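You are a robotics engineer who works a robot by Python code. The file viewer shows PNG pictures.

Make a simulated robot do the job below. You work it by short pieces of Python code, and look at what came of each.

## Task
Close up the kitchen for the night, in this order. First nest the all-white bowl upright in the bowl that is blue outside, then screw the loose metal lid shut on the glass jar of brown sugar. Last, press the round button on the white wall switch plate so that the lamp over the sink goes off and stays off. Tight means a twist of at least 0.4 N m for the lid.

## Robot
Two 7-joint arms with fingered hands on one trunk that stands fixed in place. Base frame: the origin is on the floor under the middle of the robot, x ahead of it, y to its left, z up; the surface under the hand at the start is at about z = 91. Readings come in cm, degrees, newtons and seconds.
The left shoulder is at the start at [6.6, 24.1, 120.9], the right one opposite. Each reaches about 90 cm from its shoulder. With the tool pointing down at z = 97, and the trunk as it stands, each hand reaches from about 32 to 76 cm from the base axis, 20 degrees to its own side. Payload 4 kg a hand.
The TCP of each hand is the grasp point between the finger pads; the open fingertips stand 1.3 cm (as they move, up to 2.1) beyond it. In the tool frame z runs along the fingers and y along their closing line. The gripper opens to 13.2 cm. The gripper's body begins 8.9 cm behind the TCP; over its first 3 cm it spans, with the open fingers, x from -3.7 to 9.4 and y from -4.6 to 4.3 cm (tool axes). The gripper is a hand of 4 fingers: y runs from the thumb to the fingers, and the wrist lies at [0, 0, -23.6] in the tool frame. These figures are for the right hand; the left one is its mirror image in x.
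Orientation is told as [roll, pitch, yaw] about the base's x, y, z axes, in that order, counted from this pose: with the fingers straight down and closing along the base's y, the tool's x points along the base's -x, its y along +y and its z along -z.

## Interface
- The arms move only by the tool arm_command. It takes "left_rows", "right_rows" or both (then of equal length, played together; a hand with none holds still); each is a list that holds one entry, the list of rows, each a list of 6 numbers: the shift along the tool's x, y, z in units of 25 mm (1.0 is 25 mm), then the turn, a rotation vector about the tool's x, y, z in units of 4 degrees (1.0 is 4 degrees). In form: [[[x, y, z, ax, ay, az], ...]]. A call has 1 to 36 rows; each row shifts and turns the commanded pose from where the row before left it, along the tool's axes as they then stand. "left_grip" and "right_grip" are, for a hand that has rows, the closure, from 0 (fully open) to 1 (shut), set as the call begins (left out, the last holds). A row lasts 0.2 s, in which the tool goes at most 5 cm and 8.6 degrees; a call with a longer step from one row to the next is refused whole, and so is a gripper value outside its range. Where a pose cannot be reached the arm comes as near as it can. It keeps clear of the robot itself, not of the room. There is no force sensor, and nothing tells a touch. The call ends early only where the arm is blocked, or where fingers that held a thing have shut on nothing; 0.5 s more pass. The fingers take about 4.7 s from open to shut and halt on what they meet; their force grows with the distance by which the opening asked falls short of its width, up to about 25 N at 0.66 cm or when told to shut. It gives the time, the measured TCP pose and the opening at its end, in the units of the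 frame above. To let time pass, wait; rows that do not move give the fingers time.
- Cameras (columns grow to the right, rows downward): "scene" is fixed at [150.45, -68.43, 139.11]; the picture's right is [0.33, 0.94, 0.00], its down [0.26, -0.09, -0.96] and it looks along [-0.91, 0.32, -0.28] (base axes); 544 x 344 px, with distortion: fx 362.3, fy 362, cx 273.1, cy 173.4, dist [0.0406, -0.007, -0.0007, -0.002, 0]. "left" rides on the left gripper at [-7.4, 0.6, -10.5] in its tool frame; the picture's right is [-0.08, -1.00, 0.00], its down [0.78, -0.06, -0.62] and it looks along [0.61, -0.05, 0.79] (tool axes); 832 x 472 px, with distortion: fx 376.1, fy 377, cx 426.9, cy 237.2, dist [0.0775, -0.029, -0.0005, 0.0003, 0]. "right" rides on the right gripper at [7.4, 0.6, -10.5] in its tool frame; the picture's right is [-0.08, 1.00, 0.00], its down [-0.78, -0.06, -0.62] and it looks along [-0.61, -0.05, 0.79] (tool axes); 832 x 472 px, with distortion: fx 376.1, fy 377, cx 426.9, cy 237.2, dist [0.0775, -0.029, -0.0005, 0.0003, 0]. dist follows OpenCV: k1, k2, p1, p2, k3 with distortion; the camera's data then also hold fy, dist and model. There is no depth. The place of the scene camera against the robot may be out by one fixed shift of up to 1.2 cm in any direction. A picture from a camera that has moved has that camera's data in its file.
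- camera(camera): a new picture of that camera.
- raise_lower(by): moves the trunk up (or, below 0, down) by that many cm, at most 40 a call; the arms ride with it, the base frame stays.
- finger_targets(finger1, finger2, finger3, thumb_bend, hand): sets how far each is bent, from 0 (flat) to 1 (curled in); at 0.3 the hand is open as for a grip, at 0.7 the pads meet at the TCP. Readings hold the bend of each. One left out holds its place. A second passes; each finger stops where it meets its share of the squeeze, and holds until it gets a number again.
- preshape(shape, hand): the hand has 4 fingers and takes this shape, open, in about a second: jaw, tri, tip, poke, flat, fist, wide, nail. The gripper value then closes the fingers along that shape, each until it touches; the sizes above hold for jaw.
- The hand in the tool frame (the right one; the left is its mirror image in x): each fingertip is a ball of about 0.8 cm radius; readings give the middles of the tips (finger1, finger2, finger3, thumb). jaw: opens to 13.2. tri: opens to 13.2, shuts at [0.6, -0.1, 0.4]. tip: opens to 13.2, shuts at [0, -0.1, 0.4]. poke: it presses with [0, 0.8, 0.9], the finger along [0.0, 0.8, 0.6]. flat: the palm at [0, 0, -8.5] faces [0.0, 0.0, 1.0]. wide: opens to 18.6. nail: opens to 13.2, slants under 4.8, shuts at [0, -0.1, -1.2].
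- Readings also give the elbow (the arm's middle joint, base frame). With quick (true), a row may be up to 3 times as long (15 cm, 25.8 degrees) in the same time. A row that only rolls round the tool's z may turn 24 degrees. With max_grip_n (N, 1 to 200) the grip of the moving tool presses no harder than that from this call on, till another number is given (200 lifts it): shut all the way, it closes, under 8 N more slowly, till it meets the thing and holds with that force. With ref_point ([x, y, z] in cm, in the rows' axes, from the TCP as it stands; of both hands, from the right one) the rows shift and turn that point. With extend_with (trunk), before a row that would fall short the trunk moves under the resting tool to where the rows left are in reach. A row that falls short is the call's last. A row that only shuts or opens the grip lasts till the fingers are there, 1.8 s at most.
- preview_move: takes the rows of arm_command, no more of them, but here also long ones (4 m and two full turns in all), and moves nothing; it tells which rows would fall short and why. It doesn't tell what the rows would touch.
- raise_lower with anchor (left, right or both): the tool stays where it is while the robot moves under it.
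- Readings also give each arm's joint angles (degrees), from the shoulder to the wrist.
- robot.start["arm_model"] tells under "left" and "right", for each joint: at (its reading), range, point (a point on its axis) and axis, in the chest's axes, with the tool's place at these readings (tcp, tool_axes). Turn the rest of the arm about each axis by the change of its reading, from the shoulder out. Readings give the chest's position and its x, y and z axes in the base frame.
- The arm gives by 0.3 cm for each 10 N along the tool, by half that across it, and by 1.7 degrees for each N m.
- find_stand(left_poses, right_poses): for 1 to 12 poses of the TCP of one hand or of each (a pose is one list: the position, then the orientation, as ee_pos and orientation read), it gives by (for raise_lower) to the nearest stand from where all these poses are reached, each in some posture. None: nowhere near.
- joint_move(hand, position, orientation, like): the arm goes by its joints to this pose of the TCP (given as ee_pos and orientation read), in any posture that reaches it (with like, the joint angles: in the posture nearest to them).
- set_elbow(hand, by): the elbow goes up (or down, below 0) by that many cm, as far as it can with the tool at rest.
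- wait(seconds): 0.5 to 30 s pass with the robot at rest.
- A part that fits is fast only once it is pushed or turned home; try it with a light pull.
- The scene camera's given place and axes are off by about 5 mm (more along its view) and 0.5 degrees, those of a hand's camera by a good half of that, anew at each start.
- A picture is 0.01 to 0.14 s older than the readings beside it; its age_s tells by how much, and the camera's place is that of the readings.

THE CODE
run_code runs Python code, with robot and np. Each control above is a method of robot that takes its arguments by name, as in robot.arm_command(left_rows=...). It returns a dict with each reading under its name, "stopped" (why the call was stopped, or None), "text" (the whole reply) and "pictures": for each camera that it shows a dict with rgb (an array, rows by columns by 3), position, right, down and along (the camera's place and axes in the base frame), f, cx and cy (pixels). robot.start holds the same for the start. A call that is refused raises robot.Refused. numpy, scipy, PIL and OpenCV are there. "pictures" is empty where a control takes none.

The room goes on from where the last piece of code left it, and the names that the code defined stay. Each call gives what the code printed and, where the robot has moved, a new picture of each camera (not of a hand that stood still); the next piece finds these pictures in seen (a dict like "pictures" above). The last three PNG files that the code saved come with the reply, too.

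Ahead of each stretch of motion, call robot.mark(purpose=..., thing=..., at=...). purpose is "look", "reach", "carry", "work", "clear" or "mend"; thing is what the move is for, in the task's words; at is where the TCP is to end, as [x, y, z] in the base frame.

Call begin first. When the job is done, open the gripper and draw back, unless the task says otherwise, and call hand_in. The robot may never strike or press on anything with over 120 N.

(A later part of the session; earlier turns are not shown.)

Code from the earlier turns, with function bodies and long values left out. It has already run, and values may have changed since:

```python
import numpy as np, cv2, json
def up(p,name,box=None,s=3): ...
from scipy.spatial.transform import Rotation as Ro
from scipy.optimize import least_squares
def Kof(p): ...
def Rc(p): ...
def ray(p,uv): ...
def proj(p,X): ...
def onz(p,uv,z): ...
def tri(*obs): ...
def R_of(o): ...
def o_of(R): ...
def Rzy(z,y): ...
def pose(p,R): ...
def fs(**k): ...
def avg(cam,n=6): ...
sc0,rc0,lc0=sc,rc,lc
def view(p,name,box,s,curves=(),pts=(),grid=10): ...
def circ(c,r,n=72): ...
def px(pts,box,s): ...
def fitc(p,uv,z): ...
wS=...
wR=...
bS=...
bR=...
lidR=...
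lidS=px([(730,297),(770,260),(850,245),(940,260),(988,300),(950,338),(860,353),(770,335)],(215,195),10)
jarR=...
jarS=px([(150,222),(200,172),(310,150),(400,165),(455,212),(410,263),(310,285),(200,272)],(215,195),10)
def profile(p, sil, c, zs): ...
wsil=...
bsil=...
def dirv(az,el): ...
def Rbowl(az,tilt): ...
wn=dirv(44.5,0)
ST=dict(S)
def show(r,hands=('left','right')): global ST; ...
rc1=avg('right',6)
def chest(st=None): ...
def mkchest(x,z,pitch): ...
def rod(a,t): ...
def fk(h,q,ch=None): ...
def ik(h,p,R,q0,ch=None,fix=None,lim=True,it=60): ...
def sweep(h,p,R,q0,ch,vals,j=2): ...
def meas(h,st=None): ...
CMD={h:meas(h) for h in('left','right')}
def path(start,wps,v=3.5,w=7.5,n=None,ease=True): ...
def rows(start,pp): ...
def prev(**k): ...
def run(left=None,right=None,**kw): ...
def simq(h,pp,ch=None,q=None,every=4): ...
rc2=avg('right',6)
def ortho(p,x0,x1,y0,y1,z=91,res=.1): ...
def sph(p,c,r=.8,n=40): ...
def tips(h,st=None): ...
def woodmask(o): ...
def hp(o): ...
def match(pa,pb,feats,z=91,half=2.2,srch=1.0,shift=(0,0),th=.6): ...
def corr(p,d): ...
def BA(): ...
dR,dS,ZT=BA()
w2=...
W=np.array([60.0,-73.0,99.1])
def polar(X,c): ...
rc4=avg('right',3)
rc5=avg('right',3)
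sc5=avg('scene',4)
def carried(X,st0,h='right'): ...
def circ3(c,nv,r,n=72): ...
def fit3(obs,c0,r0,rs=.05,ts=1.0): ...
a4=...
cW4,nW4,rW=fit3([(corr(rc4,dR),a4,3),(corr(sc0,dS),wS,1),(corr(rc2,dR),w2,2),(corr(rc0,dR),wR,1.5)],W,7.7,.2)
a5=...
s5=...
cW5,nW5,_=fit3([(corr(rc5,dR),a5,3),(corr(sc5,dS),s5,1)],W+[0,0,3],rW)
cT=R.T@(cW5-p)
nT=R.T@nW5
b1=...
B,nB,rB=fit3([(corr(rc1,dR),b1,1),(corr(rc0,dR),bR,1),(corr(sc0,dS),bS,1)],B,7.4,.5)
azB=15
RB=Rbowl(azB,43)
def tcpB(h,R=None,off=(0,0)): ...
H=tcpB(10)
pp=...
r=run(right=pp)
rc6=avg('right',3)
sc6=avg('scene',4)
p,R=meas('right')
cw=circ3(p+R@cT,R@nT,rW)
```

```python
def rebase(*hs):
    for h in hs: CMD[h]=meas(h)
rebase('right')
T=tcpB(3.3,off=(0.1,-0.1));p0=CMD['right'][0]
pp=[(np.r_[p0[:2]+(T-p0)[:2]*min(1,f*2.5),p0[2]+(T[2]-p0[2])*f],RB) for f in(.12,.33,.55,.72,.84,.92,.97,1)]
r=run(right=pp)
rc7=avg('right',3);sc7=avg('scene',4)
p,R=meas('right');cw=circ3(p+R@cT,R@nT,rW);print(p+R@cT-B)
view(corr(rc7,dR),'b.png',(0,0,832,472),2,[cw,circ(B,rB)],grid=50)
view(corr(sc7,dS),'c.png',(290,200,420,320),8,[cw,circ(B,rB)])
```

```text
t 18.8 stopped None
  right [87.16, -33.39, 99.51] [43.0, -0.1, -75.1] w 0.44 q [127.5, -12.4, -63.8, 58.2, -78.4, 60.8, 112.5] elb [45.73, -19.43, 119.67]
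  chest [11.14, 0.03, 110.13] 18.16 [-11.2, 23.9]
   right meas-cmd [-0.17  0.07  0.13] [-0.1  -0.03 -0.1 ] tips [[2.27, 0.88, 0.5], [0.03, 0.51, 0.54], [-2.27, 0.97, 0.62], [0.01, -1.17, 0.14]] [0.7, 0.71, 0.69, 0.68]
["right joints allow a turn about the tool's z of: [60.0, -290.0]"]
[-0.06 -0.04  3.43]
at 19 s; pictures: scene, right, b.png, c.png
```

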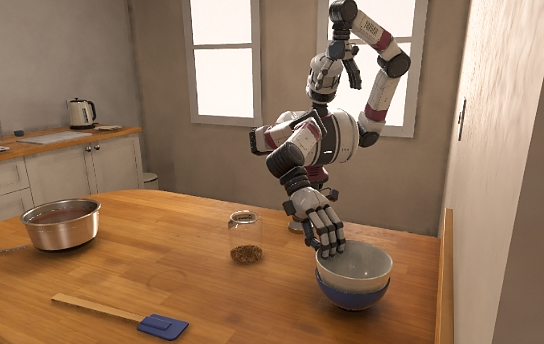

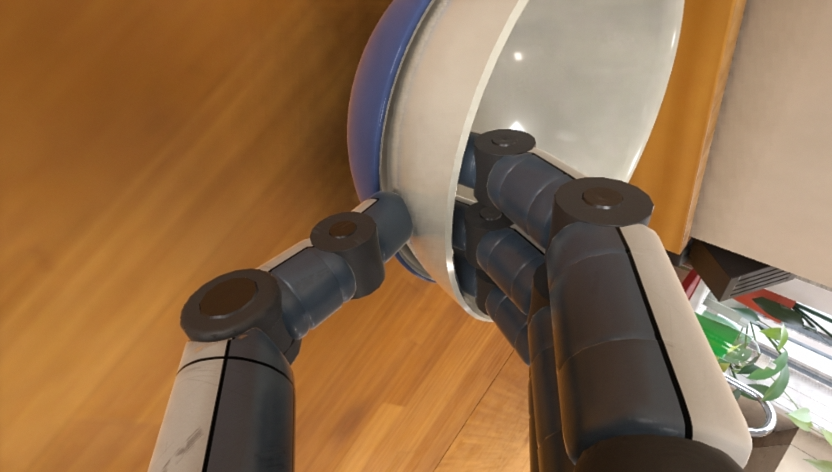

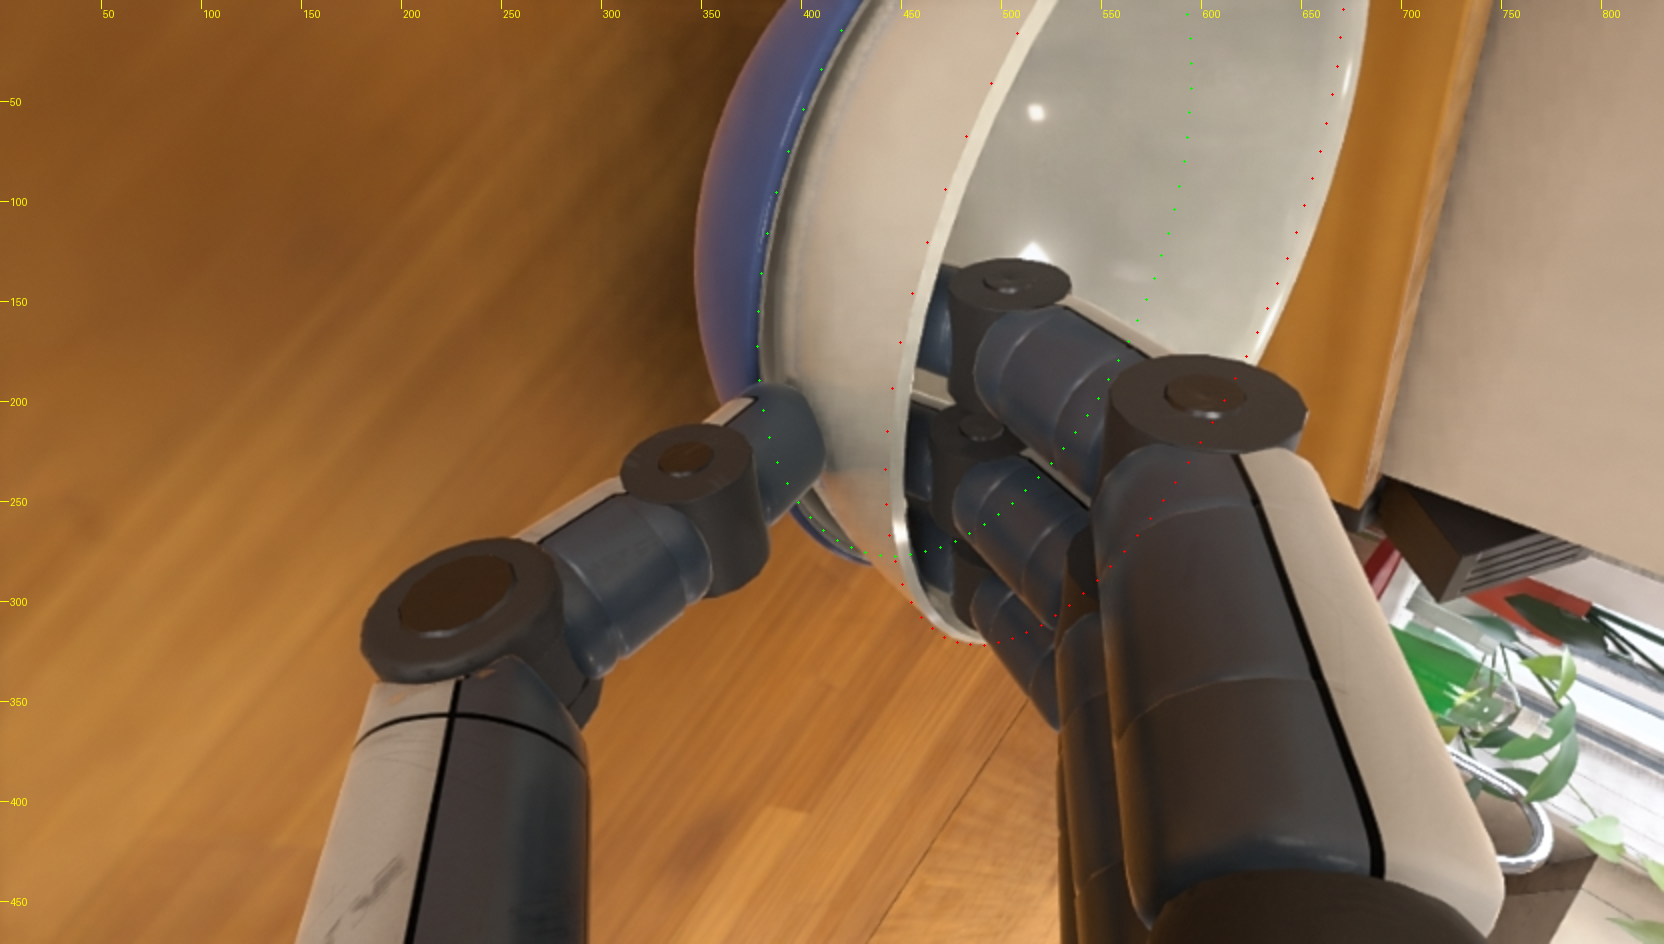

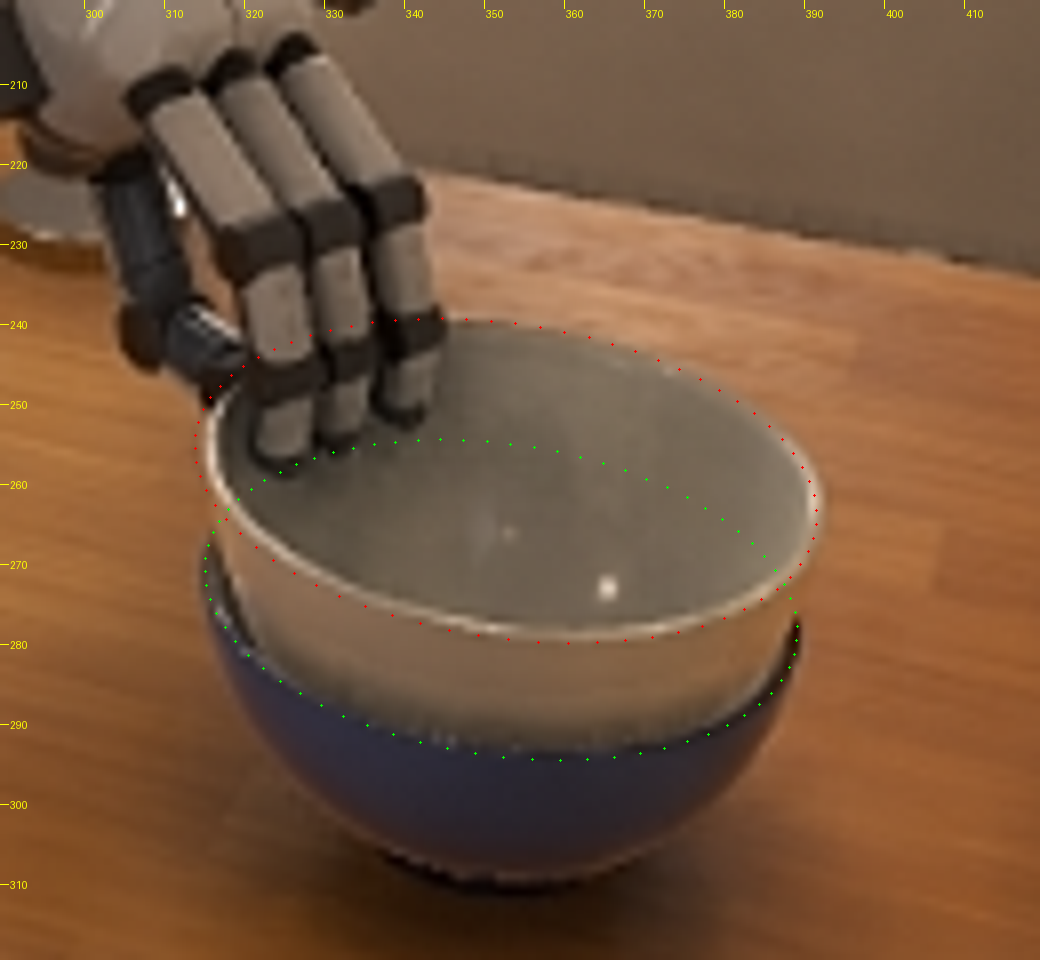

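```python
j1=np.array([(775,597),(790,562),(838,541),(885,560),(901,597),(885,632),(838,648),(792,632)])/2-.25
JT,nJ,rJ=fit3([(corr(rc1,dR),j1,1),(corr(rc0,dR),jarR,1),(corr(sc0,dS),jarS,1.5)],[67.7,-47.3,102.5],3.8,.5,.01)
l1=np.array([(1077,370),(1090,330),(1143,305),(1185,320),(1198,355),(1180,398),(1130,420),(1090,405)])/2-.25
LT,nL,rL=fit3([(corr(rc1,dR),l1,1),(corr(rc0,dR),lidR,1),(corr(sc0,dS),lidS,1.5)],[57.7,-27.2,92.5],3.8,.5,.01)
rebase('left')
def Rside(az,el): return Rzy(dirv(az,el),dirv(az+90,0))
Js=np.array([JT[0]-5.5,JT[1],96.5+11])
for az in(-70,):
    RL=Rside(az,-6)
    pl=path(CMD['left'],[(Js-30*RL[:,2]+[0,0,8],Rside(az,-30)),(Js-14*RL[:,2],RL)],n=18)+[(Js-e*RL[:,2],RL) for e in range(13,-1,-1)]
    print(prev(left=pl)['text']);simq('left',pl,every=2)
```

```text
c [ 68.   -46.96 102.  ] tilt 0.1 toward az 123 r 3.90 rms 0.40
c [ 57.87 -26.81  92.1 ] tilt 0.1 toward az -157 r 3.86 rms 0.34
left hand would fall short: row 9, 10, 11, 12, 13, 14, 15, 16, 17, 18, 19, 20, 21, 22, 23, 24, 25, 26, 27, 28, 29, 30, 31, 32 (row 9: the arm would meet the other arm; short by 2.6 cm and 8.0 degrees; no clear posture reaches the last pose from here; with extend_with the robot looks for a place from which the rows are in reach)
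left fingertips at the last pose, as now bent (base frame): [[69.6, -45.2, 109.6], [69.5, -45.0, 107.3], [69.4, -44.8, 105.0], [55.4, -50.0, 107.4]]
   0 [ 35.7  -3.4 131.6] [169.   5.  93.  69. 150. 113. -12.] e 0.00 elb [ 30.  24. 140.] wr [ 36.  -3. 155.]
   2 [ 39.1  -4.6 130. ] [166.  10.  96.  77. 141. 103. -23.] e 0.00 elb [ 31.  27. 139.] wr [ 36.  -1. 153.]
   4 [ 42.3  -6.7 128.1] [163.  13.  97.  86. 132.  90. -31.] e 0.00 elb [ 33.  29. 137.] wr [ 37.   0. 150.]
   6 [ 45.2  -9.4 125.8] [157.  17.  98.  94. 123.  77. -38.] e 0.00 elb [ 35.  31. 135.] wr [ 38.   1. 146.]
   8 [ 48.  -12.7 123.3] [151.  18.  97. 101. 112.  63. -45.] e 0.00 elb [ 37.  32. 133.] wr [ 40.   1. 140.]
   10 [ 50.6 -16.4 120.6] [143.  19.  96. 104. 101.  49. -52.] e 0.00 elb [ 40.  32. 129.] wr [ 43.   1. 135.]
   12 [ 53.1 -20.3 117.6] [136.  17.  92. 105.  88.  35. -55.] e 0.00 elb [ 43.  31. 125.] wr [ 46.  -0. 128.]
   14 [ 55.3 -25.7 114.1] [128.  10.  89. 102.  59.  27. -36.] e 0.01 elb [ 45.  27. 121.] wr [ 48.  -5. 121.]
   16 [ 57.3 -32.2 110. ] [110.   1.  94.  92.  32.  25. -29.] e 0.01 elb [ 47.  21. 111.] wr [ 49. -10. 113.]
   18 [ 58.1 -34.8 108.9] [106.  -4.  95.  86.  27.  23. -29.] e 0.00 elb [ 47.  19. 109.] wr [ 50. -13. 111.]
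   20 [ 58.8 -36.7 108.6] [107.  -7.  95.  81.  27.  21. -29.] e 0.00 elb [ 47.  17. 109.] wr [ 51. -15. 111.]
   22 [ 59.4 -38.6 108.4] [107. -11.  94.  76.  28.  19. -30.] e 0.00 elb [ 46.  15. 109.] wr [ 51. -16. 111.]
   24 [ 60.1 -40.4 108.2] [108. -14.  92.  70.  30.  16. -30.] e 0.00 elb [ 46.  13. 110.] wr [ 52. -18. 111.]
   26 [ 60.8 -42.3 108. ] [109. -18.  90.  63.  32.  13. -31.] e 0.00 elb [ 45.  11. 110.] wr [ 53. -20. 110.]
   28 [ 61.5 -44.2 107.8] [111. -23.  87.  55.  36.   8. -31.] e 0.00 elb [ 44.   8. 111.] wr [ 53. -22. 110.]
   30 [ 62.2 -46.  107.6] [112. -23.  85.  53.  38.   6. -30.] e 1.82 elb [ 43.   8. 109.] wr [ 54. -22. 110.]
   31 [ 62.5 -47.  107.5] [111. -23.  85.  53.  37.   6. -30.] e 2.80 elb [ 43.   8. 109.] wr [ 54. -22. 109.]
at 19 s; pictures: scene
```

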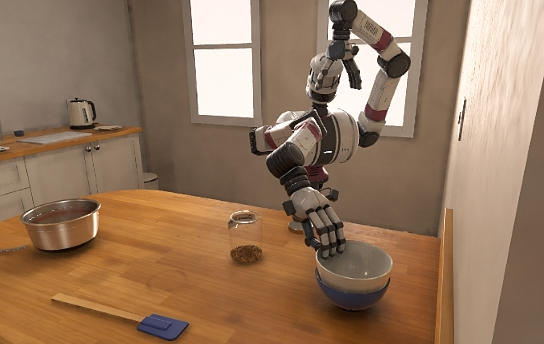

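```python
sh=fk('left',ST['left_joint angles'])[2][1]
for ang in(25,):
  Ry=Ro.from_euler('y',ang,degrees=True).as_matrix();tr=lambda p,R:(sh+Ry@(p-sh),Ry@R)
  for az in(-66,-72):
    RL=Rside(az,-6)
    pl=path(CMD['left'],[([55,8,95],R_of([0,-20,0])),tr(Js-30*RL[:,2]+[10,0,0],Rside(az+20,-10)),tr(Js-14*RL[:,2],RL)],n=18)+[tr(Js-e*RL[:,2],RL) for e in range(13,-1,-1)]
    print(prev(left=pl)['text']);simq('left',pl,every=2)
```

```text
left hand would fall short: row 25, 26, 27, 28, 29, 30, 31, 32 (row 25: the arm would meet the robot's body; short by 0.9 cm and 0.0 degrees; no clear posture reaches the last pose from here; with extend_with the robot looks for a place from which the rows are in reach)
left fingertips at the last pose, as now bent (base frame): [[64.2, -44.7, 85.7], [63.1, -44.5, 83.7], [62.1, -44.3, 81.6], [50.7, -50.5, 89.5]]
   0 [ 36.7  -1.4 128.7] [167.   9.  91.  77. 150. 110. -10.] e 0.00 elb [ 31.  27. 139.] wr [ 38.  -1. 152.]
   2 [ 43.4   4.  116.8] [159.  22.  85. 101. 136.  95. -12.] e 0.01 elb [ 34.  34. 135.] wr [ 42.   4. 140.]
   4 [ 48.9   6.8 106.9] [152.  28.  77. 112. 121.  83. -11.] e 0.00 elb [ 36.  37. 131.] wr [ 45.   7. 130.]
   6 [52.9  7.8 99.4] [147.  28.  70. 117. 106.  74.  -8.] e 0.00 elb [ 38.  38. 128.] wr [ 47.   8. 122.]
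   8 [55.  8. 95.] [144.  27.  65. 120.  94.  68.  -1.] e 0.00 elb [ 40.  37. 127.] wr [ 47.   8. 117.]
   10 [55.8  2.2 92.6] [139.  28.  63. 127.  68.  54.   9.] e 0.01 elb [ 41.  38. 124.] wr [ 44.   8. 112.]
   12 [ 56.3 -10.4  91. ] [126.  16.  66. 122.  38.  50.  22.] e 0.00 elb [ 45.  31. 119.] wr [ 43.   2. 106.]
   14 [ 56.3 -22.   90.5] [113.   7.  70. 110.  13.  43.  24.] e 0.00 elb [ 47.  25. 112.] wr [ 44.  -4. 100.]
   16 [ 53.4 -31.8  90.5] [104.  -3.  74.  96.   2.  31.  25.] e 0.00 elb [ 47.  20. 106.] wr [ 45. -11.  98.]
   18 [ 52.8 -35.2  90.2] [101.  -7.  75.  89.  -1.  26.  25.] e 0.00 elb [ 46.  17. 105.] wr [ 45. -14.  97.]
   20 [ 53.5 -37.   89.7] [100. -10.  75.  84.  -1.  24.  25.] e 0.00 elb [ 46.  15. 104.] wr [ 46. -15.  96.]
   22 [ 54.1 -38.8  89.2] [100. -13.  75.  78.  -1.  22.  25.] e 0.00 elb [ 45.  13. 104.] wr [ 47. -17.  95.]
   24 [ 54.8 -40.6  88.6] [ 99. -17.  74.  72.  -1.  19.  25.] e 0.00 elb [ 44.  11. 103.] wr [ 47. -19.  95.]
   26 [ 55.4 -42.4  88.1] [ 97. -20.  74.  65.  -1.  17.  25.] e 0.00 elb [ 43.   9. 103.] wr [ 48. -21.  94.]
   28 [ 56.1 -44.2  87.6] [ 87. -23.  86.  57.  20.  15. -13.] e 0.01 elb [41.  8. 98.] wr [ 48. -23.  94.]
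   30 [ 56.7 -46.1  87.1] [ 82. -23.  92.  56.  28.  14. -30.] e 1.97 elb [41.  8. 98.] wr [ 49. -23.  93.]
   31 [ 57.  -47.   86.8] [ 82. -23.  92.  56.  28.  13. -30.] e 2.93 elb [41.  8. 98.] wr [ 49. -22.  93.]
left hand would fall short: row 26, 27, 28, 29, 30, 31, 32 (row 26: the arm would meet the robot's body; short by 1.0 cm and 0.0 degrees; no clear posture reaches the last pose from here; with extend_with the robot looks for a place from which the rows are in reach)
left fingertips at the last pose, as now bent (base frame): [[64.4, -45.5, 85.6], [63.3, -45.3, 83.6], [62.3, -45.1, 81.6], [50.4, -49.8, 89.7]]
   0 [ 36.6  -1.4 128.7] [167.  10.  91.  77. 150. 110. -10.] e 0.00 elb [ 31.  27. 139.] wr [ 37.  -1. 152.]
   2 [ 42.8   4.1 116.9] [160.  23.  85. 102. 136.  95. -11.] e 0.01 elb [ 34.  35. 135.] wr [ 41.   4. 140.]
   4 [ 48.2   6.9 106.9] [153.  28.  77. 113. 121.  83. -10.] e 0.00 elb [ 36.  38. 131.] wr [ 44.   7. 130.]
   6 [52.3  7.9 99.4] [147.  28.  70. 118. 106.  73.  -6.] e 0.00 elb [ 38.  38. 129.] wr [ 46.   8. 122.]
   8 [55.2  8.  94.8] [144.  28.  64. 121.  92.  66.  -1.] e 0.00 elb [ 39.  38. 127.] wr [ 47.   8. 117.]
   10 [57.2  1.7 91.8] [136.  29.  63. 125.  65.  50.   5.] e 0.01 elb [ 41.  39. 123.] wr [ 46.   9. 111.]
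   12 [ 58.7 -10.5  89.8] [121.  21.  67. 118.  33.  42.  15.] e 0.01 elb [ 46.  34. 115.] wr [ 46.   4. 104.]
   14 [ 58.8 -21.4  89.3] [106.  12.  73. 104.  11.  30.  16.] e 0.00 elb [ 47.  28. 107.] wr [49. -2. 98.]
   16 [ 55.  -31.2  89.7] [97.  1. 79. 91.  2. 19. 15.] e 0.00 elb [ 47.  22. 102.] wr [48. -9. 96.]
   18 [ 54.  -34.7  89.7] [95. -4. 80. 85.  0. 15. 15.] e 0.00 elb [ 46.  19. 101.] wr [ 48. -12.  95.]
   20 [ 54.4 -36.6  89.3] [94. -7. 80. 80.  0. 13. 15.] e 0.00 elb [ 46.  17. 101.] wr [ 49. -14.  95.]
   22 [ 54.9 -38.4  88.8] [ 94. -11.  80.  74.   0.  11.  14.] e 0.00 elb [ 45.  15. 101.] wr [ 49. -16.  94.]
   24 [ 55.4 -40.3  88.4] [ 93. -15.  80.  68.   0.   9.  14.] e 0.00 elb [ 44.  13. 100.] wr [ 50. -18.  94.]
   26 [ 55.8 -42.2  87.9] [ 92. -19.  79.  61.   0.   6.  14.] e 0.00 elb [ 43.  10. 100.] wr [ 50. -20.  93.]
   28 [ 56.3 -44.1  87.5] [ 91. -23.  80.  53.  12.   3.   2.] e 0.02 elb [ 42.   8. 100.] wr [ 51. -22.  93.]
   30 [ 56.8 -46.   87. ] [ 89. -23.  82.  52.  51.   2. -40.] e 1.87 elb [40.  8. 96.] wr [ 50. -22.  92.]
   31 [ 57.  -47.   86.8] [ 88. -23.  83.  52.  49.   3. -40.] e 2.85 elb [40.  8. 96.] wr [ 50. -22.  92.]
at 19 s; pictures: scene
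```

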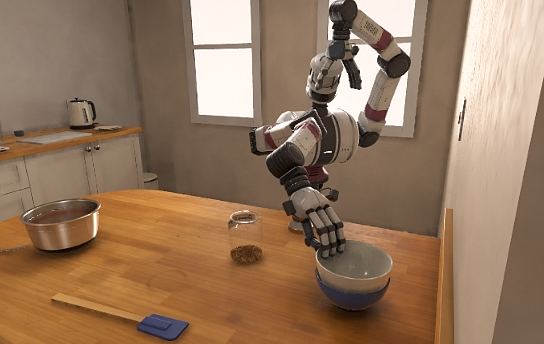

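```python
def handsph(h,p,R,w):
    y=w/2+.8;sg=1 if h=='right' else -1;L=[]
    yd=np.interp(y,[.8,3.1,7.4],[2.1,3.9,6.8]);yp=np.interp(y,[.8,3.1,7.4],[3.0,4.0,5.6])
    for x in(-2.3,0,2.3):
        L+=[(x,y,.5,.85),(x,yd,-1.8,1.1),(x,(yd+yp)/2,-3.3,1),(x,yp,-4.9,1.2),(x,(yp+3)/2,-7,1.1)]
    L+=[(0,-y-.2,.4,.9),(0,-yd-.6,-1.5,1.15),(0,-yp-.6,-4.6,1.3),(0,-(yp+3.6)/2,-7,1.2)]
    L+=[(sg*7.9,.6,-11,2.0),(sg*5,0,-11.5,1.2),(0,0,-15,3.8),(0,0,-19,4),(0,0,-23.6,5)]+[(a,b,-11,2.3) for a in(-1.7,1.7) for b in(-2.3,2.3)]
    L=np.array(L);return p+L[:,:3]@R.T,L[:,3]
def dcyl(X,r,c,rad,top):
    a=np.linalg.norm(X[:,:2]-np.array(c[:2]),axis=1)-rad;b=X[:,2]-top
    return (np.where((a>0)|(b>0),np.hypot(np.maximum(a,0),np.maximum(b,0)),np.maximum(a,b))-r).min()
def clear(h,pp,w,jar):
    ws=np.broadcast_to(w,len(pp));o=[]
    for (p,R),w_ in zip(pp,ws):
        X,r=handsph(h,p,R,w_);o.append([dcyl(X,r,jar,4.45,102),dcyl(X,r,B,7.7,101),(X[:,2]-r).min()-90.8,61-(X@wn+r).max()])
    o=np.array(o);print('clear jar,bowl,table,wall',o.min(0),o.argmin(0));return o
Rd=lambda yaw:R_of([0,0,yaw])
rebase('right');p0,Rb=CMD['right']
rel=[(p0-Rb[:,2]*d,Rb) for d in(.05,.12,.25,.45,.8,1.5,2.8)]
toj=path(rel[-1],[(p0-Rb[:,2]*7.5,Rb),([76,-40,110.5],R_of([20,0,-35])),([JT[0],JT[1],109],Rd(15))],v=3,w=8,ease=False)
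SP=np.array([68.,-34.5])
rest=path(toj[-1],[([JT[0],JT[1],98.5],Rd(15))],n=1)+[(np.r_[SP,100],Rd(15)),(np.r_[SP,106],Rd(15)),(np.array([59,-27.6,106]),Rd(80)),(np.r_[LT[:2],100],Rd(95)),(np.r_[LT[:2],92.2],Rd(95)),(np.r_[LT[:2],106],Rd(110)),(np.r_[SP,108],Rd(205)),(np.r_[SP,102.5],Rd(205))]
print(len(rel+toj));print(prev(right=rel+toj+rest)['text'])
q=simq('right',rel+toj);simq('right',rest,q=q,every=1)
o=clear('right',toj,np.minimum(12,.4+.56*(np.arange(len(toj))+7)),JT)
view(corr(sc0,dS),'a.png',(215,200,280,275),14,[circ(JT,3.8),circ([JT[0],JT[1],99.5],4.45),circ([JT[0],JT[1],93],4.45),circ([JT[0],JT[1],90.8],3.5)])
view(corr(rc1,dR),'b.png',(370,215,470,335),9,[circ(JT,3.8),circ([JT[0],JT[1],99.5],4.45),circ([JT[0],JT[1],93],4.45),circ([JT[0],JT[1],90.8],3.5)])
```

```text
22
right hand would fall short: row 15, 16, 17, 18, 19, 26, 27, 28, 29, 30 (row 15: the arm is stretched; short by 0.6 cm and 3.0 degrees; another posture of the arm reaches the last pose; with extend_with the robot looks for a place from which the rows are in reach)
right fingertips at the last pose, as now bent (base frame): [[70.6, -34.2, 102.0], [68.3, -34.9, 102.0], [66.5, -36.3, 101.9], [67.7, -33.4, 102.3]]
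   0 [ 87.1 -33.4  99.5] [128. -13. -64.  59. -78.  61. 112.] e 0.00 elb [ 46. -19. 120.] wr [ 72. -38. 117.]
   4 [ 86.6 -33.5 100.1] [129. -13. -64.  61. -78.  61. 111.] e 0.00 elb [ 45. -19. 120.] wr [ 71. -38. 117.]
   8 [ 81.8 -34.9 105.4] [136. -15. -65.  71. -81.  69. 106.] e 0.00 elb [ 43. -18. 124.] wr [ 67. -39. 123.]
   12 [ 77.7 -38.3 109.8] [136.   1. -70.  41. -97.  93. 100.] e 0.01 elb [ 44. -27. 125.] wr [ 70. -45. 131.]
   16 [ 73.7 -42.  110.5] [ 132.   17.  -72.    7. -103.  108.   89.] e 0.38 elb [ 43. -35. 122.] wr [ 70. -47. 133.]
   20 [ 69.2 -45.9 109.5] [ 131.   20.  -77.    2. -109.  113.   60.] e 0.83 elb [ 42. -39. 121.] wr [ 70. -48. 133.]
   21 [ 68. -47. 109.] [ 131.   20.  -79.    2. -110.  114.   51.] e 1.51 elb [ 42. -39. 121.] wr [ 70. -48. 133.]
   0 [ 68.  -47.   98.5] [ 121.   21.  -77.    2. -108.  108.   51.] e 3.46 elb [ 43. -39. 115.] wr [ 73. -49. 122.]
   1 [ 68.  -34.5 100. ] [121.   9. -88.   2. -94. 114.  63.] e 5.62 elb [ 46. -33. 117.] wr [ 76. -36. 124.]
   2 [ 68.  -34.5 106. ] [ 128.   10.  -20.    2. -164.  115.   64.] e 4.61 elb [ 46. -31. 118.] wr [ 75. -36. 130.]
   3 [ 59.  -27.6 106. ] [ 127.    4.  -18.    2. -164.  115.    5.] e 13.78 elb [ 46. -27. 118.] wr [ 76. -29. 130.]
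   4 [ 57.9 -26.8 100. ] [ 120.    3.  -17.    2. -164.  115.   -9.] e 14.83 elb [ 47. -27. 114.] wr [ 78. -28. 122.]
   5 [ 57.9 -26.8  92.2] [ 112.    3.  -16.    2. -164.  115.   -9.] e 14.36 elb [ 47. -27. 109.] wr [ 79. -28. 113.]
   6 [ 57.9 -26.8 106. ] [ 127.    3.  -17.    2. -164.  115.  -24.] e 14.94 elb [ 46. -27. 118.] wr [ 76. -28. 130.]
   7 [ 68.  -34.5 108. ] [ 129.   10.  -20.    2. -164.  115. -126.] e 4.30 elb [ 45. -31. 119.] wr [ 74. -36. 132.]
   8 [ 68.  -34.5 102.5] [ 124.   10.  -32.    2. -152.  115. -126.] e 5.21 elb [ 46. -32. 116.] wr [ 76. -36. 127.]
clear jar,bowl,table,wall [ 5.65  3.7   9.67 21.46] [8 0 0 0]
at 19 s; pictures: scene, a.png, b.png
```

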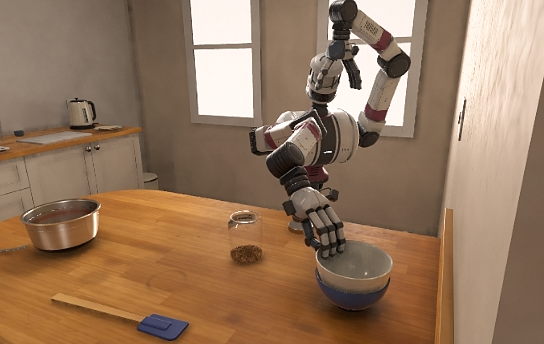

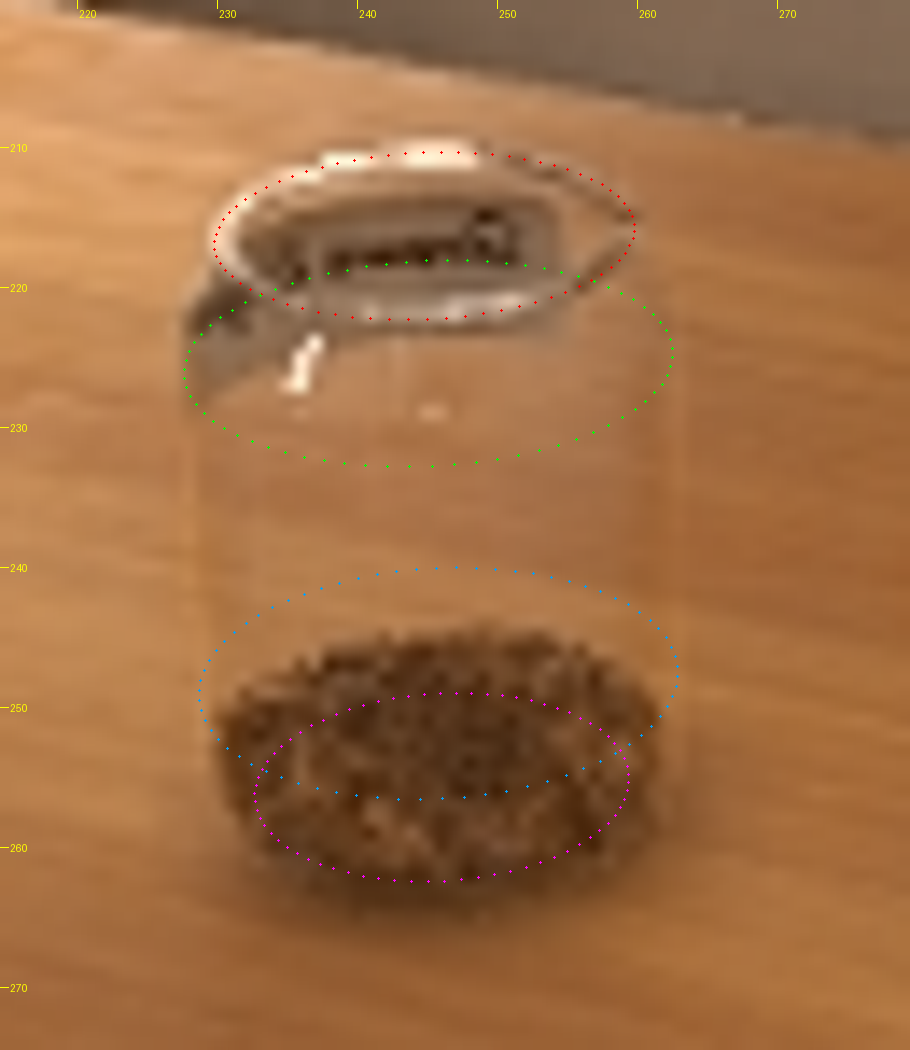

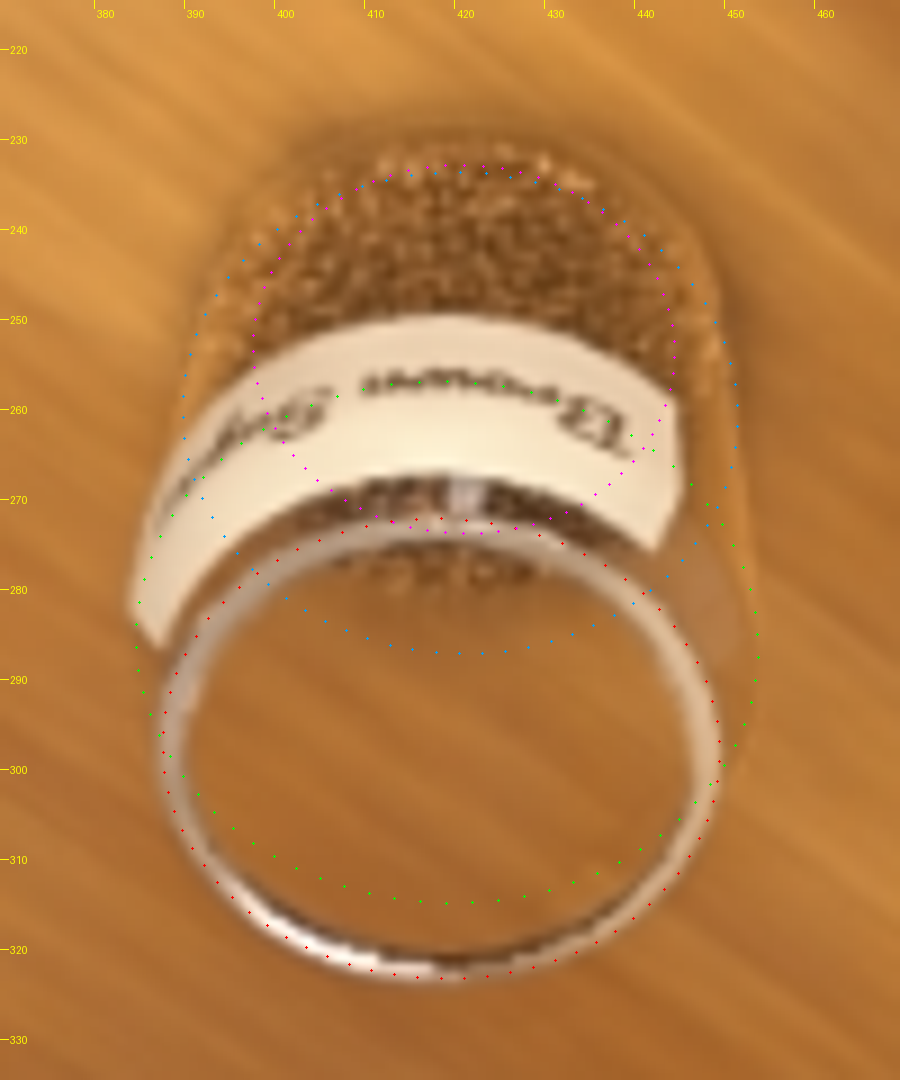

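```python
def Rt_(azt,th,yaw): return Ro.from_rotvec(np.radians(th)*dirv(azt-90,0)).as_matrix()@Rd(yaw)
print(np.abs(Rt_(15,43,-75)-RB).max())
toj=path(rel[-1],[(p0-Rb[:,2]*7,Rb),([75,-41,107.5],Rt_(10,23,-35)),([JT[0]+.8,JT[1]+.5,106],Rt_(0,4,5)),([JT[0],JT[1],104.5],Rd(15))],v=3,w=8,ease=False)
wp=[([JT[0],JT[1],98.5],Rd(15)),(np.r_[SP,100],Rd(15)),(np.r_[SP,105],Rd(15)),(np.array([59,-27.6,105]),Rd(80)),(np.r_[LT[:2],100],Rd(95)),(np.r_[LT[:2],92.2],Rd(95)),(np.r_[LT[:2],106],Rd(110)),(np.r_[SP,108],Rd(205)),(np.r_[SP,102.5],Rd(205))]
rest=[(np.array(a,float),b) for a,b in wp]
print(len(rel+toj));print(prev(right=rel+toj+rest)['text'])
q=simq('right',rel+toj);simq('right',rest,q=q,every=1)
o=clear('right',toj,np.minimum(12,.4+.56*(np.arange(len(toj))+7)),JT)
for nm,p in(('lid',np.r_[LT[:2],92.2]),('lid up',np.r_[LT[:2],105]),('spot',np.r_[SP,102.5]),('spot up',np.r_[SP,108])):
    print(nm);sweep('right',p,Rd(95),[150,-10,-70,80,-120,100,-40],None,[-75,-60,-45,-35,-25,-15])
```

```text
1.1102230246251565e-16
21
right hand would fall short: row 25, 26, 28, 29 (row 25: the arm would meet the robot's body; short by 0.4 cm and 2.0 degrees; another posture of the arm reaches the last pose; with extend_with the robot looks for a place from which the rows are in reach)
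right fingertips at the last pose, as now bent (base frame): [[70.6, -34.2, 102.0], [68.4, -34.8, 102.0], [66.5, -36.3, 101.9], [67.7, -33.4, 102.3]]
   0 [ 87.1 -33.4  99.5] [128. -13. -64.  59. -78.  61. 112.] e 0.00 elb [ 46. -19. 120.] wr [ 72. -38. 117.]
   4 [ 86.6 -33.5 100.1] [129. -13. -64.  61. -78.  61. 111.] e 0.00 elb [ 45. -19. 120.] wr [ 71. -38. 117.]
   8 [ 81.6 -35.1 105.2] [136. -16. -66.  71. -82.  69. 104.] e 0.00 elb [ 44. -17. 124.] wr [ 67. -39. 123.]
   12 [ 76.3 -39.7 107.4] [137. -11. -73.  64. -96.  81.  82.] e 0.00 elb [ 43. -20. 125.] wr [ 66. -42. 129.]
   16 [ 71.4 -44.3 107.1] [ 136.   -5.  -76.   56. -108.   91.   56.] e 0.00 elb [ 44. -24. 125.] wr [ 66. -46. 130.]
   20 [ 68.  -47.  104.5] [ 133.   -2.  -76.   50. -117.   96.   28.] e 0.00 elb [ 45. -26. 123.] wr [ 68. -47. 128.]
   0 [ 68.  -47.   98.5] [ 129.   -4.  -74.   57. -115.   90.   25.] e 0.00 elb [ 46. -24. 121.] wr [ 68. -47. 122.]
   1 [ 68.  -34.5 100. ] [ 132.  -22.  -73.   70. -114.   91.   30.] e 0.00 elb [ 44. -14. 122.] wr [ 68. -35. 124.]
   2 [ 68.  -34.5 105. ] [ 136.  -20.  -74.   64. -116.   96.   33.] e 0.00 elb [ 43. -15. 124.] wr [ 68. -34. 129.]
   3 [ 59.  -27.6 105. ] [ 167.  -23.  -32.   93. -144.   73.  -23.] e 0.00 elb [ 32. -12. 136.] wr [ 59. -28. 129.]
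   4 [ 57.9 -26.8 100. ] [ 167.  -22.  -27.  100. -144.   63.  -37.] e 0.00 elb [ 32. -13. 136.] wr [ 58. -27. 124.]
   5 [ 57.9 -26.8  92.2] [ 160.  -21.  -24.  104. -140.   52.  -40.] e 0.01 elb [ 35. -13. 134.] wr [ 58. -27. 116.]
   6 [ 57.9 -26.8 106. ] [ 170.  -23.  -31.   95. -146.   73.  -51.] e 0.01 elb [ 31. -12. 137.] wr [ 58. -27. 130.]
   7 [ 68.  -34.5 108. ] [ 157.   -1.  -23.   60. -164.   81. -135.] e 0.00 elb [ 38. -25. 133.] wr [ 68. -35. 132.]
   8 [ 68.  -34.5 102.5] [ 155.   -2.  -22.   67. -163.   73. -136.] e 0.01 elb [ 39. -24. 133.] wr [ 68. -35. 126.]
clear jar,bowl,table,wall [ 2.09  3.92  9.88 21.53] [13  0  0  0]
lid
    [ 128.  -45.  -75.  104. -103.   86.  -62.] err 0.01 margin -22 j2 elb [ 38.  -2. 118.] wr [ 58. -27. 116.]
    [ 139.  -42.  -60.  104. -110.   77.  -59.] err 0.00 margin -19 j2 elb [ 37.  -3. 122.] wr [ 58. -27. 116.]
    [ 149.  -36.  -45.  104. -119.   67.  -55.] err 0.00 margin -13 j2 elb [ 37.  -6. 127.] wr [ 58. -27. 116.]
    [ 155.  -30.  -35.  104. -127.   60.  -49.] err 0.01 margin -7 j2 elb [ 36.  -9. 130.] wr [ 58. -27. 116.]
    [ 160.  -22.  -25.  104. -139.   53.  -41.] err 0.00 margin 1 j2 elb [ 35. -13. 133.] wr [ 58. -27. 116.]
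    [ 164.  -12.  -15.  104. -155.   47.  -29.] err 0.00 margin 6 j1 elb [ 35. -18. 136.] wr [ 58. -27. 116.]
lid up
    [ 142.  -41.  -75.   96. -116.   96.  -57.] err 0.00 margin -18 j2 elb [ 37.  -4. 124.] wr [ 58. -27. 129.]
    [ 152.  -38.  -60.   96. -123.   88.  -53.] err 0.00 margin -15 j2 elb [ 35.  -5. 128.] wr [ 58. -27. 129.]
    [ 162.  -32.  -45.   96. -133.   79.  -46.] err 0.00 margin -9 j2 elb [ 33.  -8. 133.] wr [ 58. -27. 129.]
    [ 167.  -26.  -35.   96. -141.   74.  -40.] err 0.00 margin -3 j2 elb [ 31. -10. 135.] wr [ 58. -27. 129.]
    [ 172.  -19.  -25.   96. -151.   69.  -33.] err 0.01 margin -2 j1 elb [ 30. -14. 138.] wr [ 58. -27. 129.]
    [ 175.  -10.  -15.   96. -163.   65.  -22.] err 0.01 margin -5 j1 elb [ 29. -19. 140.] wr [ 58. -27. 129.]
spot
    [ 133.  -21.  -75.   67. -113.   94.  -49.] err 0.00 margin 2 j2 elb [ 43. -15. 123.] wr [ 68. -35. 126.]
    [ 141.  -18.  -60.   67. -125.   87.  -45.] err 0.00 margin 5 j2 elb [ 42. -16. 126.] wr [ 68. -35. 126.]
    [ 147.  -13.  -45.   67. -139.   80.  -39.] err 0.00 margin 10 j2 elb [ 41. -19. 129.] wr [ 68. -35. 126.]
    [ 151.   -8.  -35.   67. -149.   76.  -34.] err 0.01 margin 15 j2 elb [ 40. -21. 131.] wr [ 68. -35. 126.]
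    [ 154.   -3.  -25.   67. -160.   73.  -28.] err 0.01 margin 4 j5 elb [ 39. -23. 132.] wr [ 68. -35. 126.]
    [ 157.    3.  -15.   67. -172.   72.  -21.] err 0.01 margin -8 j5 elb [ 38. -27. 133.] wr [ 68. -35. 126.]
spot up
    [ 137.  -18.  -75.   60. -117.   99.  -46.] err 0.00 margin 5 j2 elb [ 43. -16. 125.] wr [ 68. -35. 132.]
    [ 144.  -15.  -60.   60. -129.   93.  -42.] err 0.00 margin 8 j2 elb [ 41. -18. 128.] wr [ 68. -35. 132.]
    [ 150.  -11.  -45.   60. -142.   87.  -36.] err 0.00 margin 12 j2 elb [ 40. -20. 131.] wr [ 68. -35. 132.]
    [ 154.   -7.  -35.   60. -152.   84.  -31.] err 0.01 margin 12 j5 elb [ 39. -22. 132.] wr [ 68. -35. 132.]
    [ 156.   -2.  -25.   60. -162.   82.  -26.] err 0.01 margin 2 j5 elb [ 38. -24. 133.] wr [ 68. -35. 132.]
    [ 158.    3.  -15.   60. -173.   80.  -20.] err 0.01 margin -9 j5 elb [ 37. -27. 134.] wr [ 68. -35. 132.]
at 19 s; pictures: scene
```

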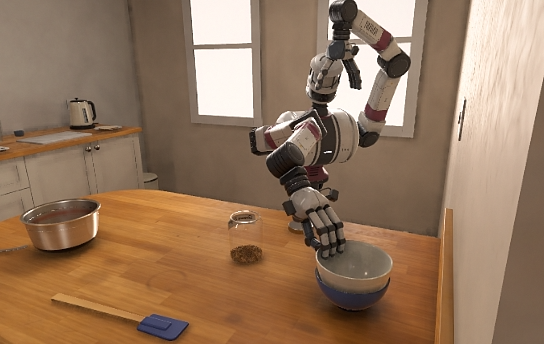

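```python
robot.mark(purpose='clear',thing='all-white bowl',at=[float(x) for x in toj[1][0].round(1)])
r=run(right=rel+toj[:2],right_grip=0.12)
rc8=avg('right',3);sc8=avg('scene',4)
view(corr(rc8,dR),'b.png',(0,0,832,472),2,[circ(B+[0,0,3],rW),circ(B,rB)],grid=50)
view(corr(sc8,dS),'c.png',(290,200,420,320),8,[circ(B+[0,0,3],rW),circ(B,rB)])
```

```text
t 22.7 stopped None
  right [81.64, -34.78, 104.97] [40.9, -2.2, -71.5] w 11.5 q [136.1, -16.0, -65.4, 71.1, -81.4, 69.0, 103.5] elb [43.8, -17.35, 124.49]
  chest [11.2, 0.02, 110.1] 18.22 [-11.2, 23.9]
   right meas-cmd [ 0.04  0.28 -0.19] [0.3  0.04 0.09] tips [[2.37, 6.58, 0.45], [0.01, 6.6, 0.55], [-2.35, 6.55, 0.54], [-0.02, -6.8, 0.27]] [0.35, 0.35, 0.35, 0.35]
["right joints allow a turn about the tool's z of: [60.0, -130.0]"]
at 23 s; pictures: scene, right, b.png, c.png
```

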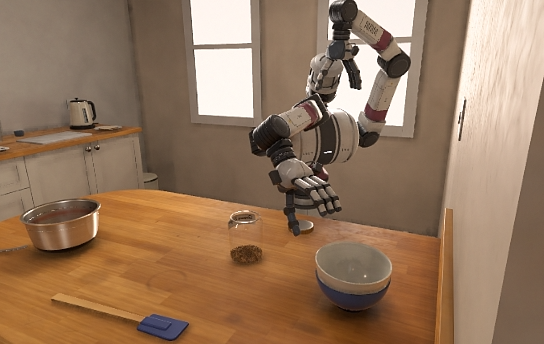

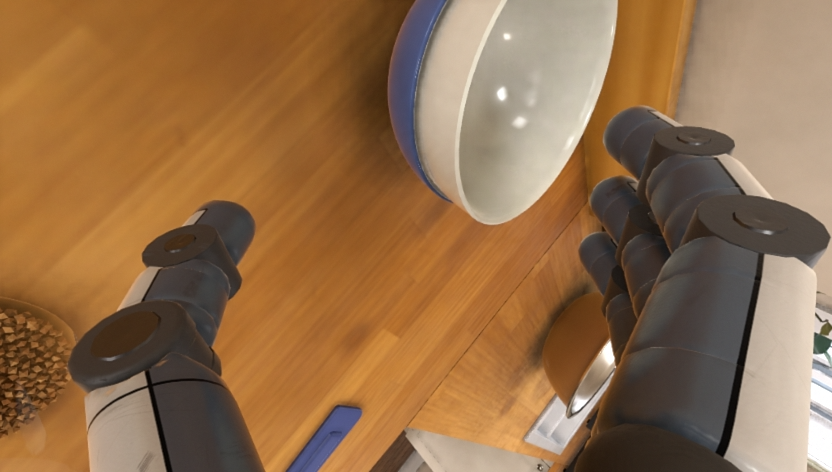

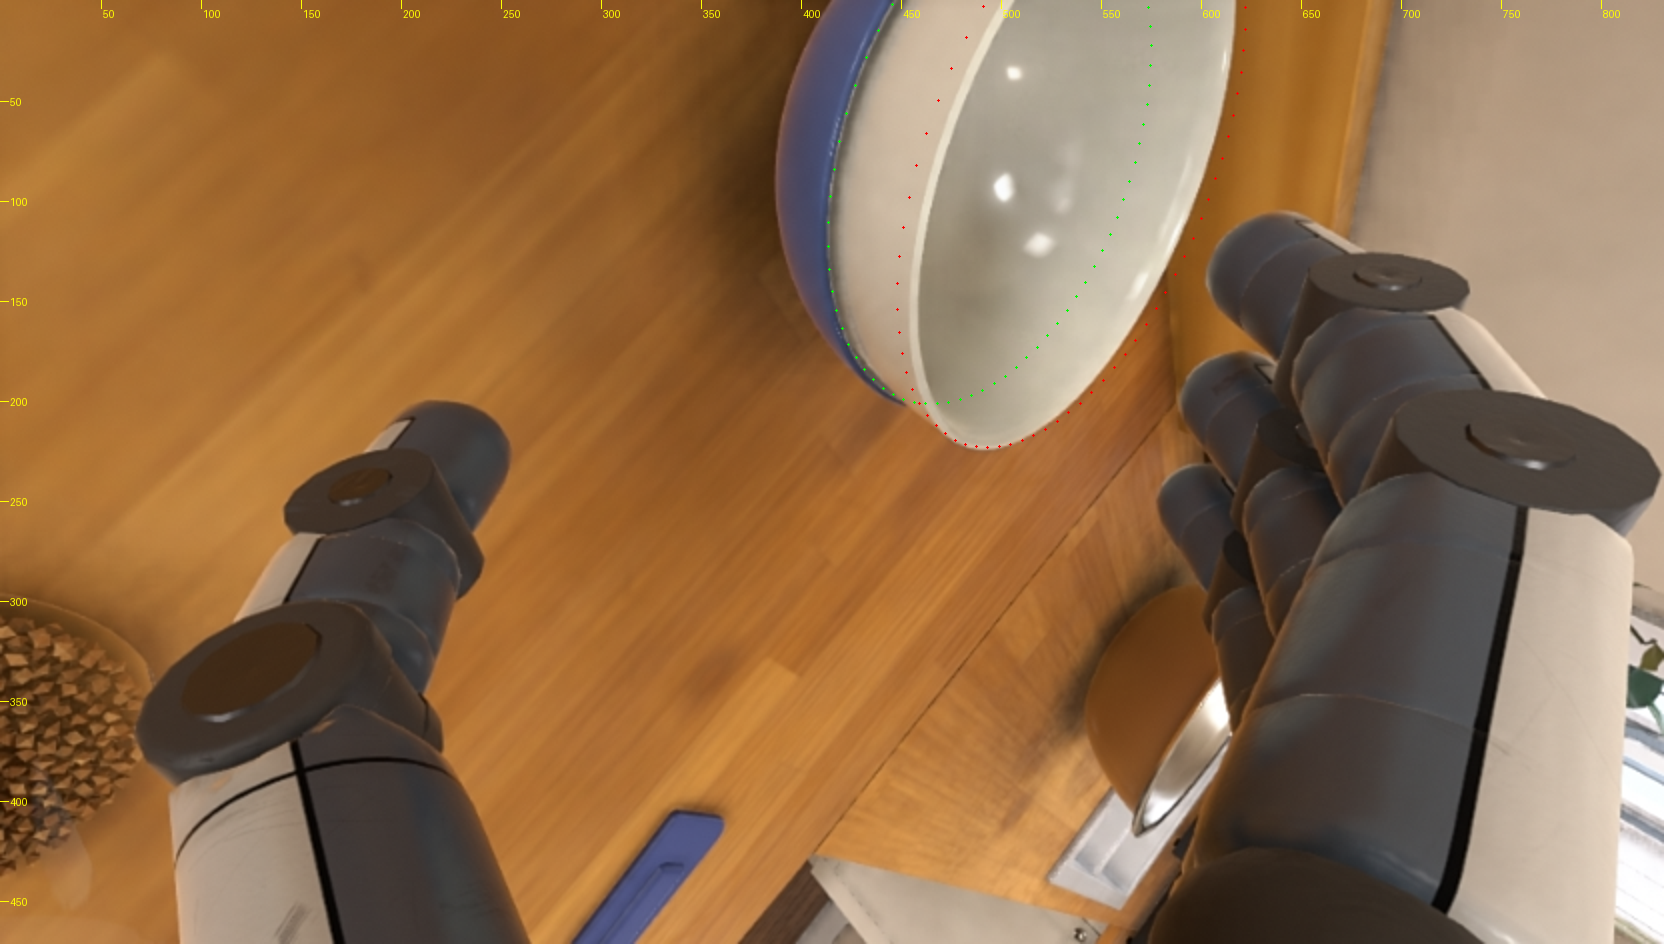

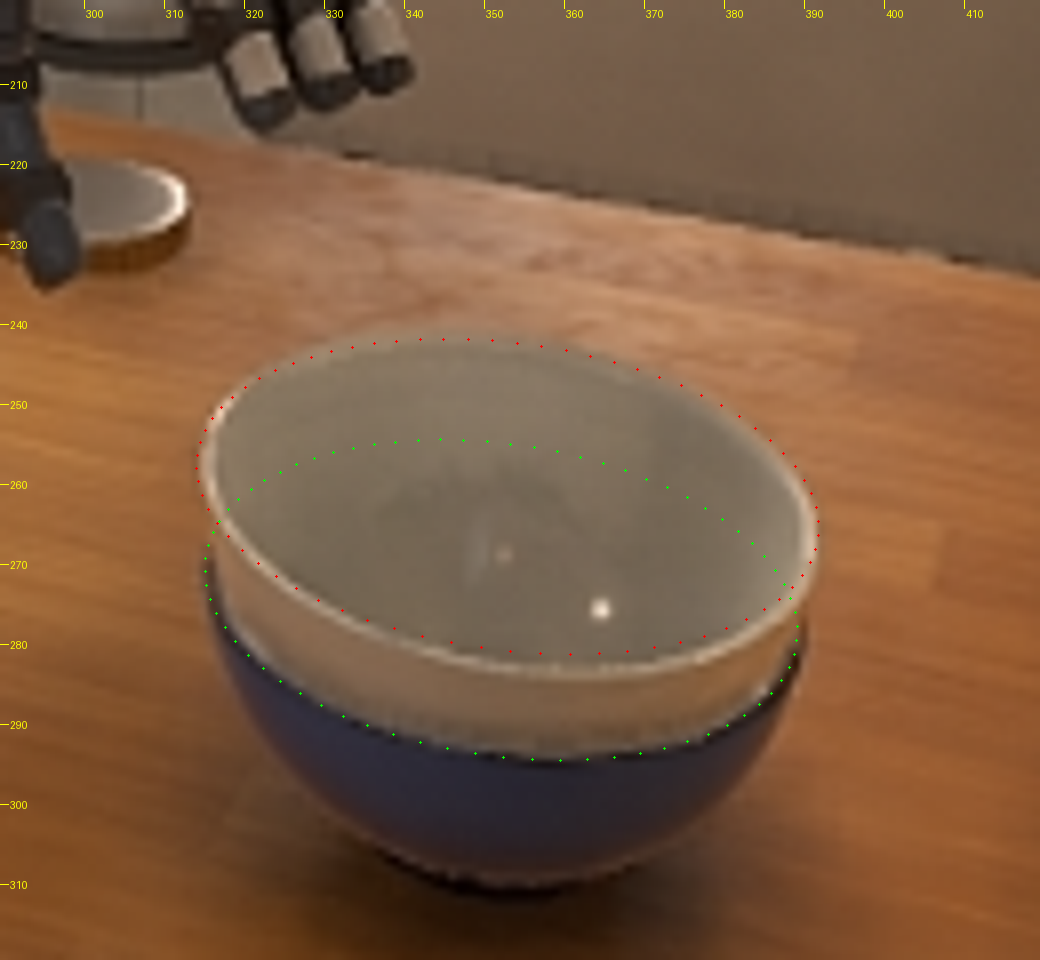

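```python
s8=px([(198,465),(215,410),(280,362),(420,334),(560,343),(700,395),(790,475),(818,545),(790,618),(700,665),(570,680),(420,657),(290,595),(220,525)],(290,200),8)
a8=px([(1000,0),(950,100),(920,210),(908,320),(925,405),(985,451),(1060,405),(1150,295),(1205,170),(1236,20)],(0,0),2)
fit3([(corr(rc8,dR),a8,2),(corr(sc8,dS),s8,1)],B+[0,0,3],rW)
robot.mark(purpose='reach',thing='glass jar of brown sugar',at=[68.0,-47.0,98.3])
rebase('right')
r=run(right=toj[2:])
rc9=avg('right',4);sc9=avg('scene',4);ST9=dict(ST)
jc=lambda J:[circ([J[0],J[1],JT[2]],3.87),circ([J[0],J[1],98.5],4.5),circ([J[0],J[1],92.5],4.5)]
view(corr(rc9,dR),'b.png',(0,0,832,472),2,jc(JT),grid=50)
view(corr(sc9,dS),'c.png',(200,170,300,275),9,jc(JT)+[np.vstack([sph(sc9,t) for t in tips('right')])])
```

```text
c [ 94.13 -31.58 100.4 ] tilt 3.2 toward az -3 r 7.72 rms 0.44
t 25.6 stopped None
  right [68.07, -47.08, 104.86] [-0.2, 0.1, 15.1] w 11.5 q [133.2, -1.4, -75.8, 49.1, -117.7, 96.6, 28.6] elb [44.3, -26.17, 123.57]
  chest [11.15, 0.05, 110.11] 18.18 [-11.2, 23.9]
   right meas-cmd [ 0.07 -0.12  0.36] [-0.22  0.04  0.1 ] tips [[2.37, 6.58, 0.45], [0.01, 6.6, 0.55], [-2.35, 6.55, 0.54], [-0.02, -6.8, 0.27]] [0.35, 0.35, 0.35, 0.35]
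["right joints allow a turn about the tool's z of: [140.0, -210.0]"]
at 26 s; pictures: scene, right, b.png, c.png
```

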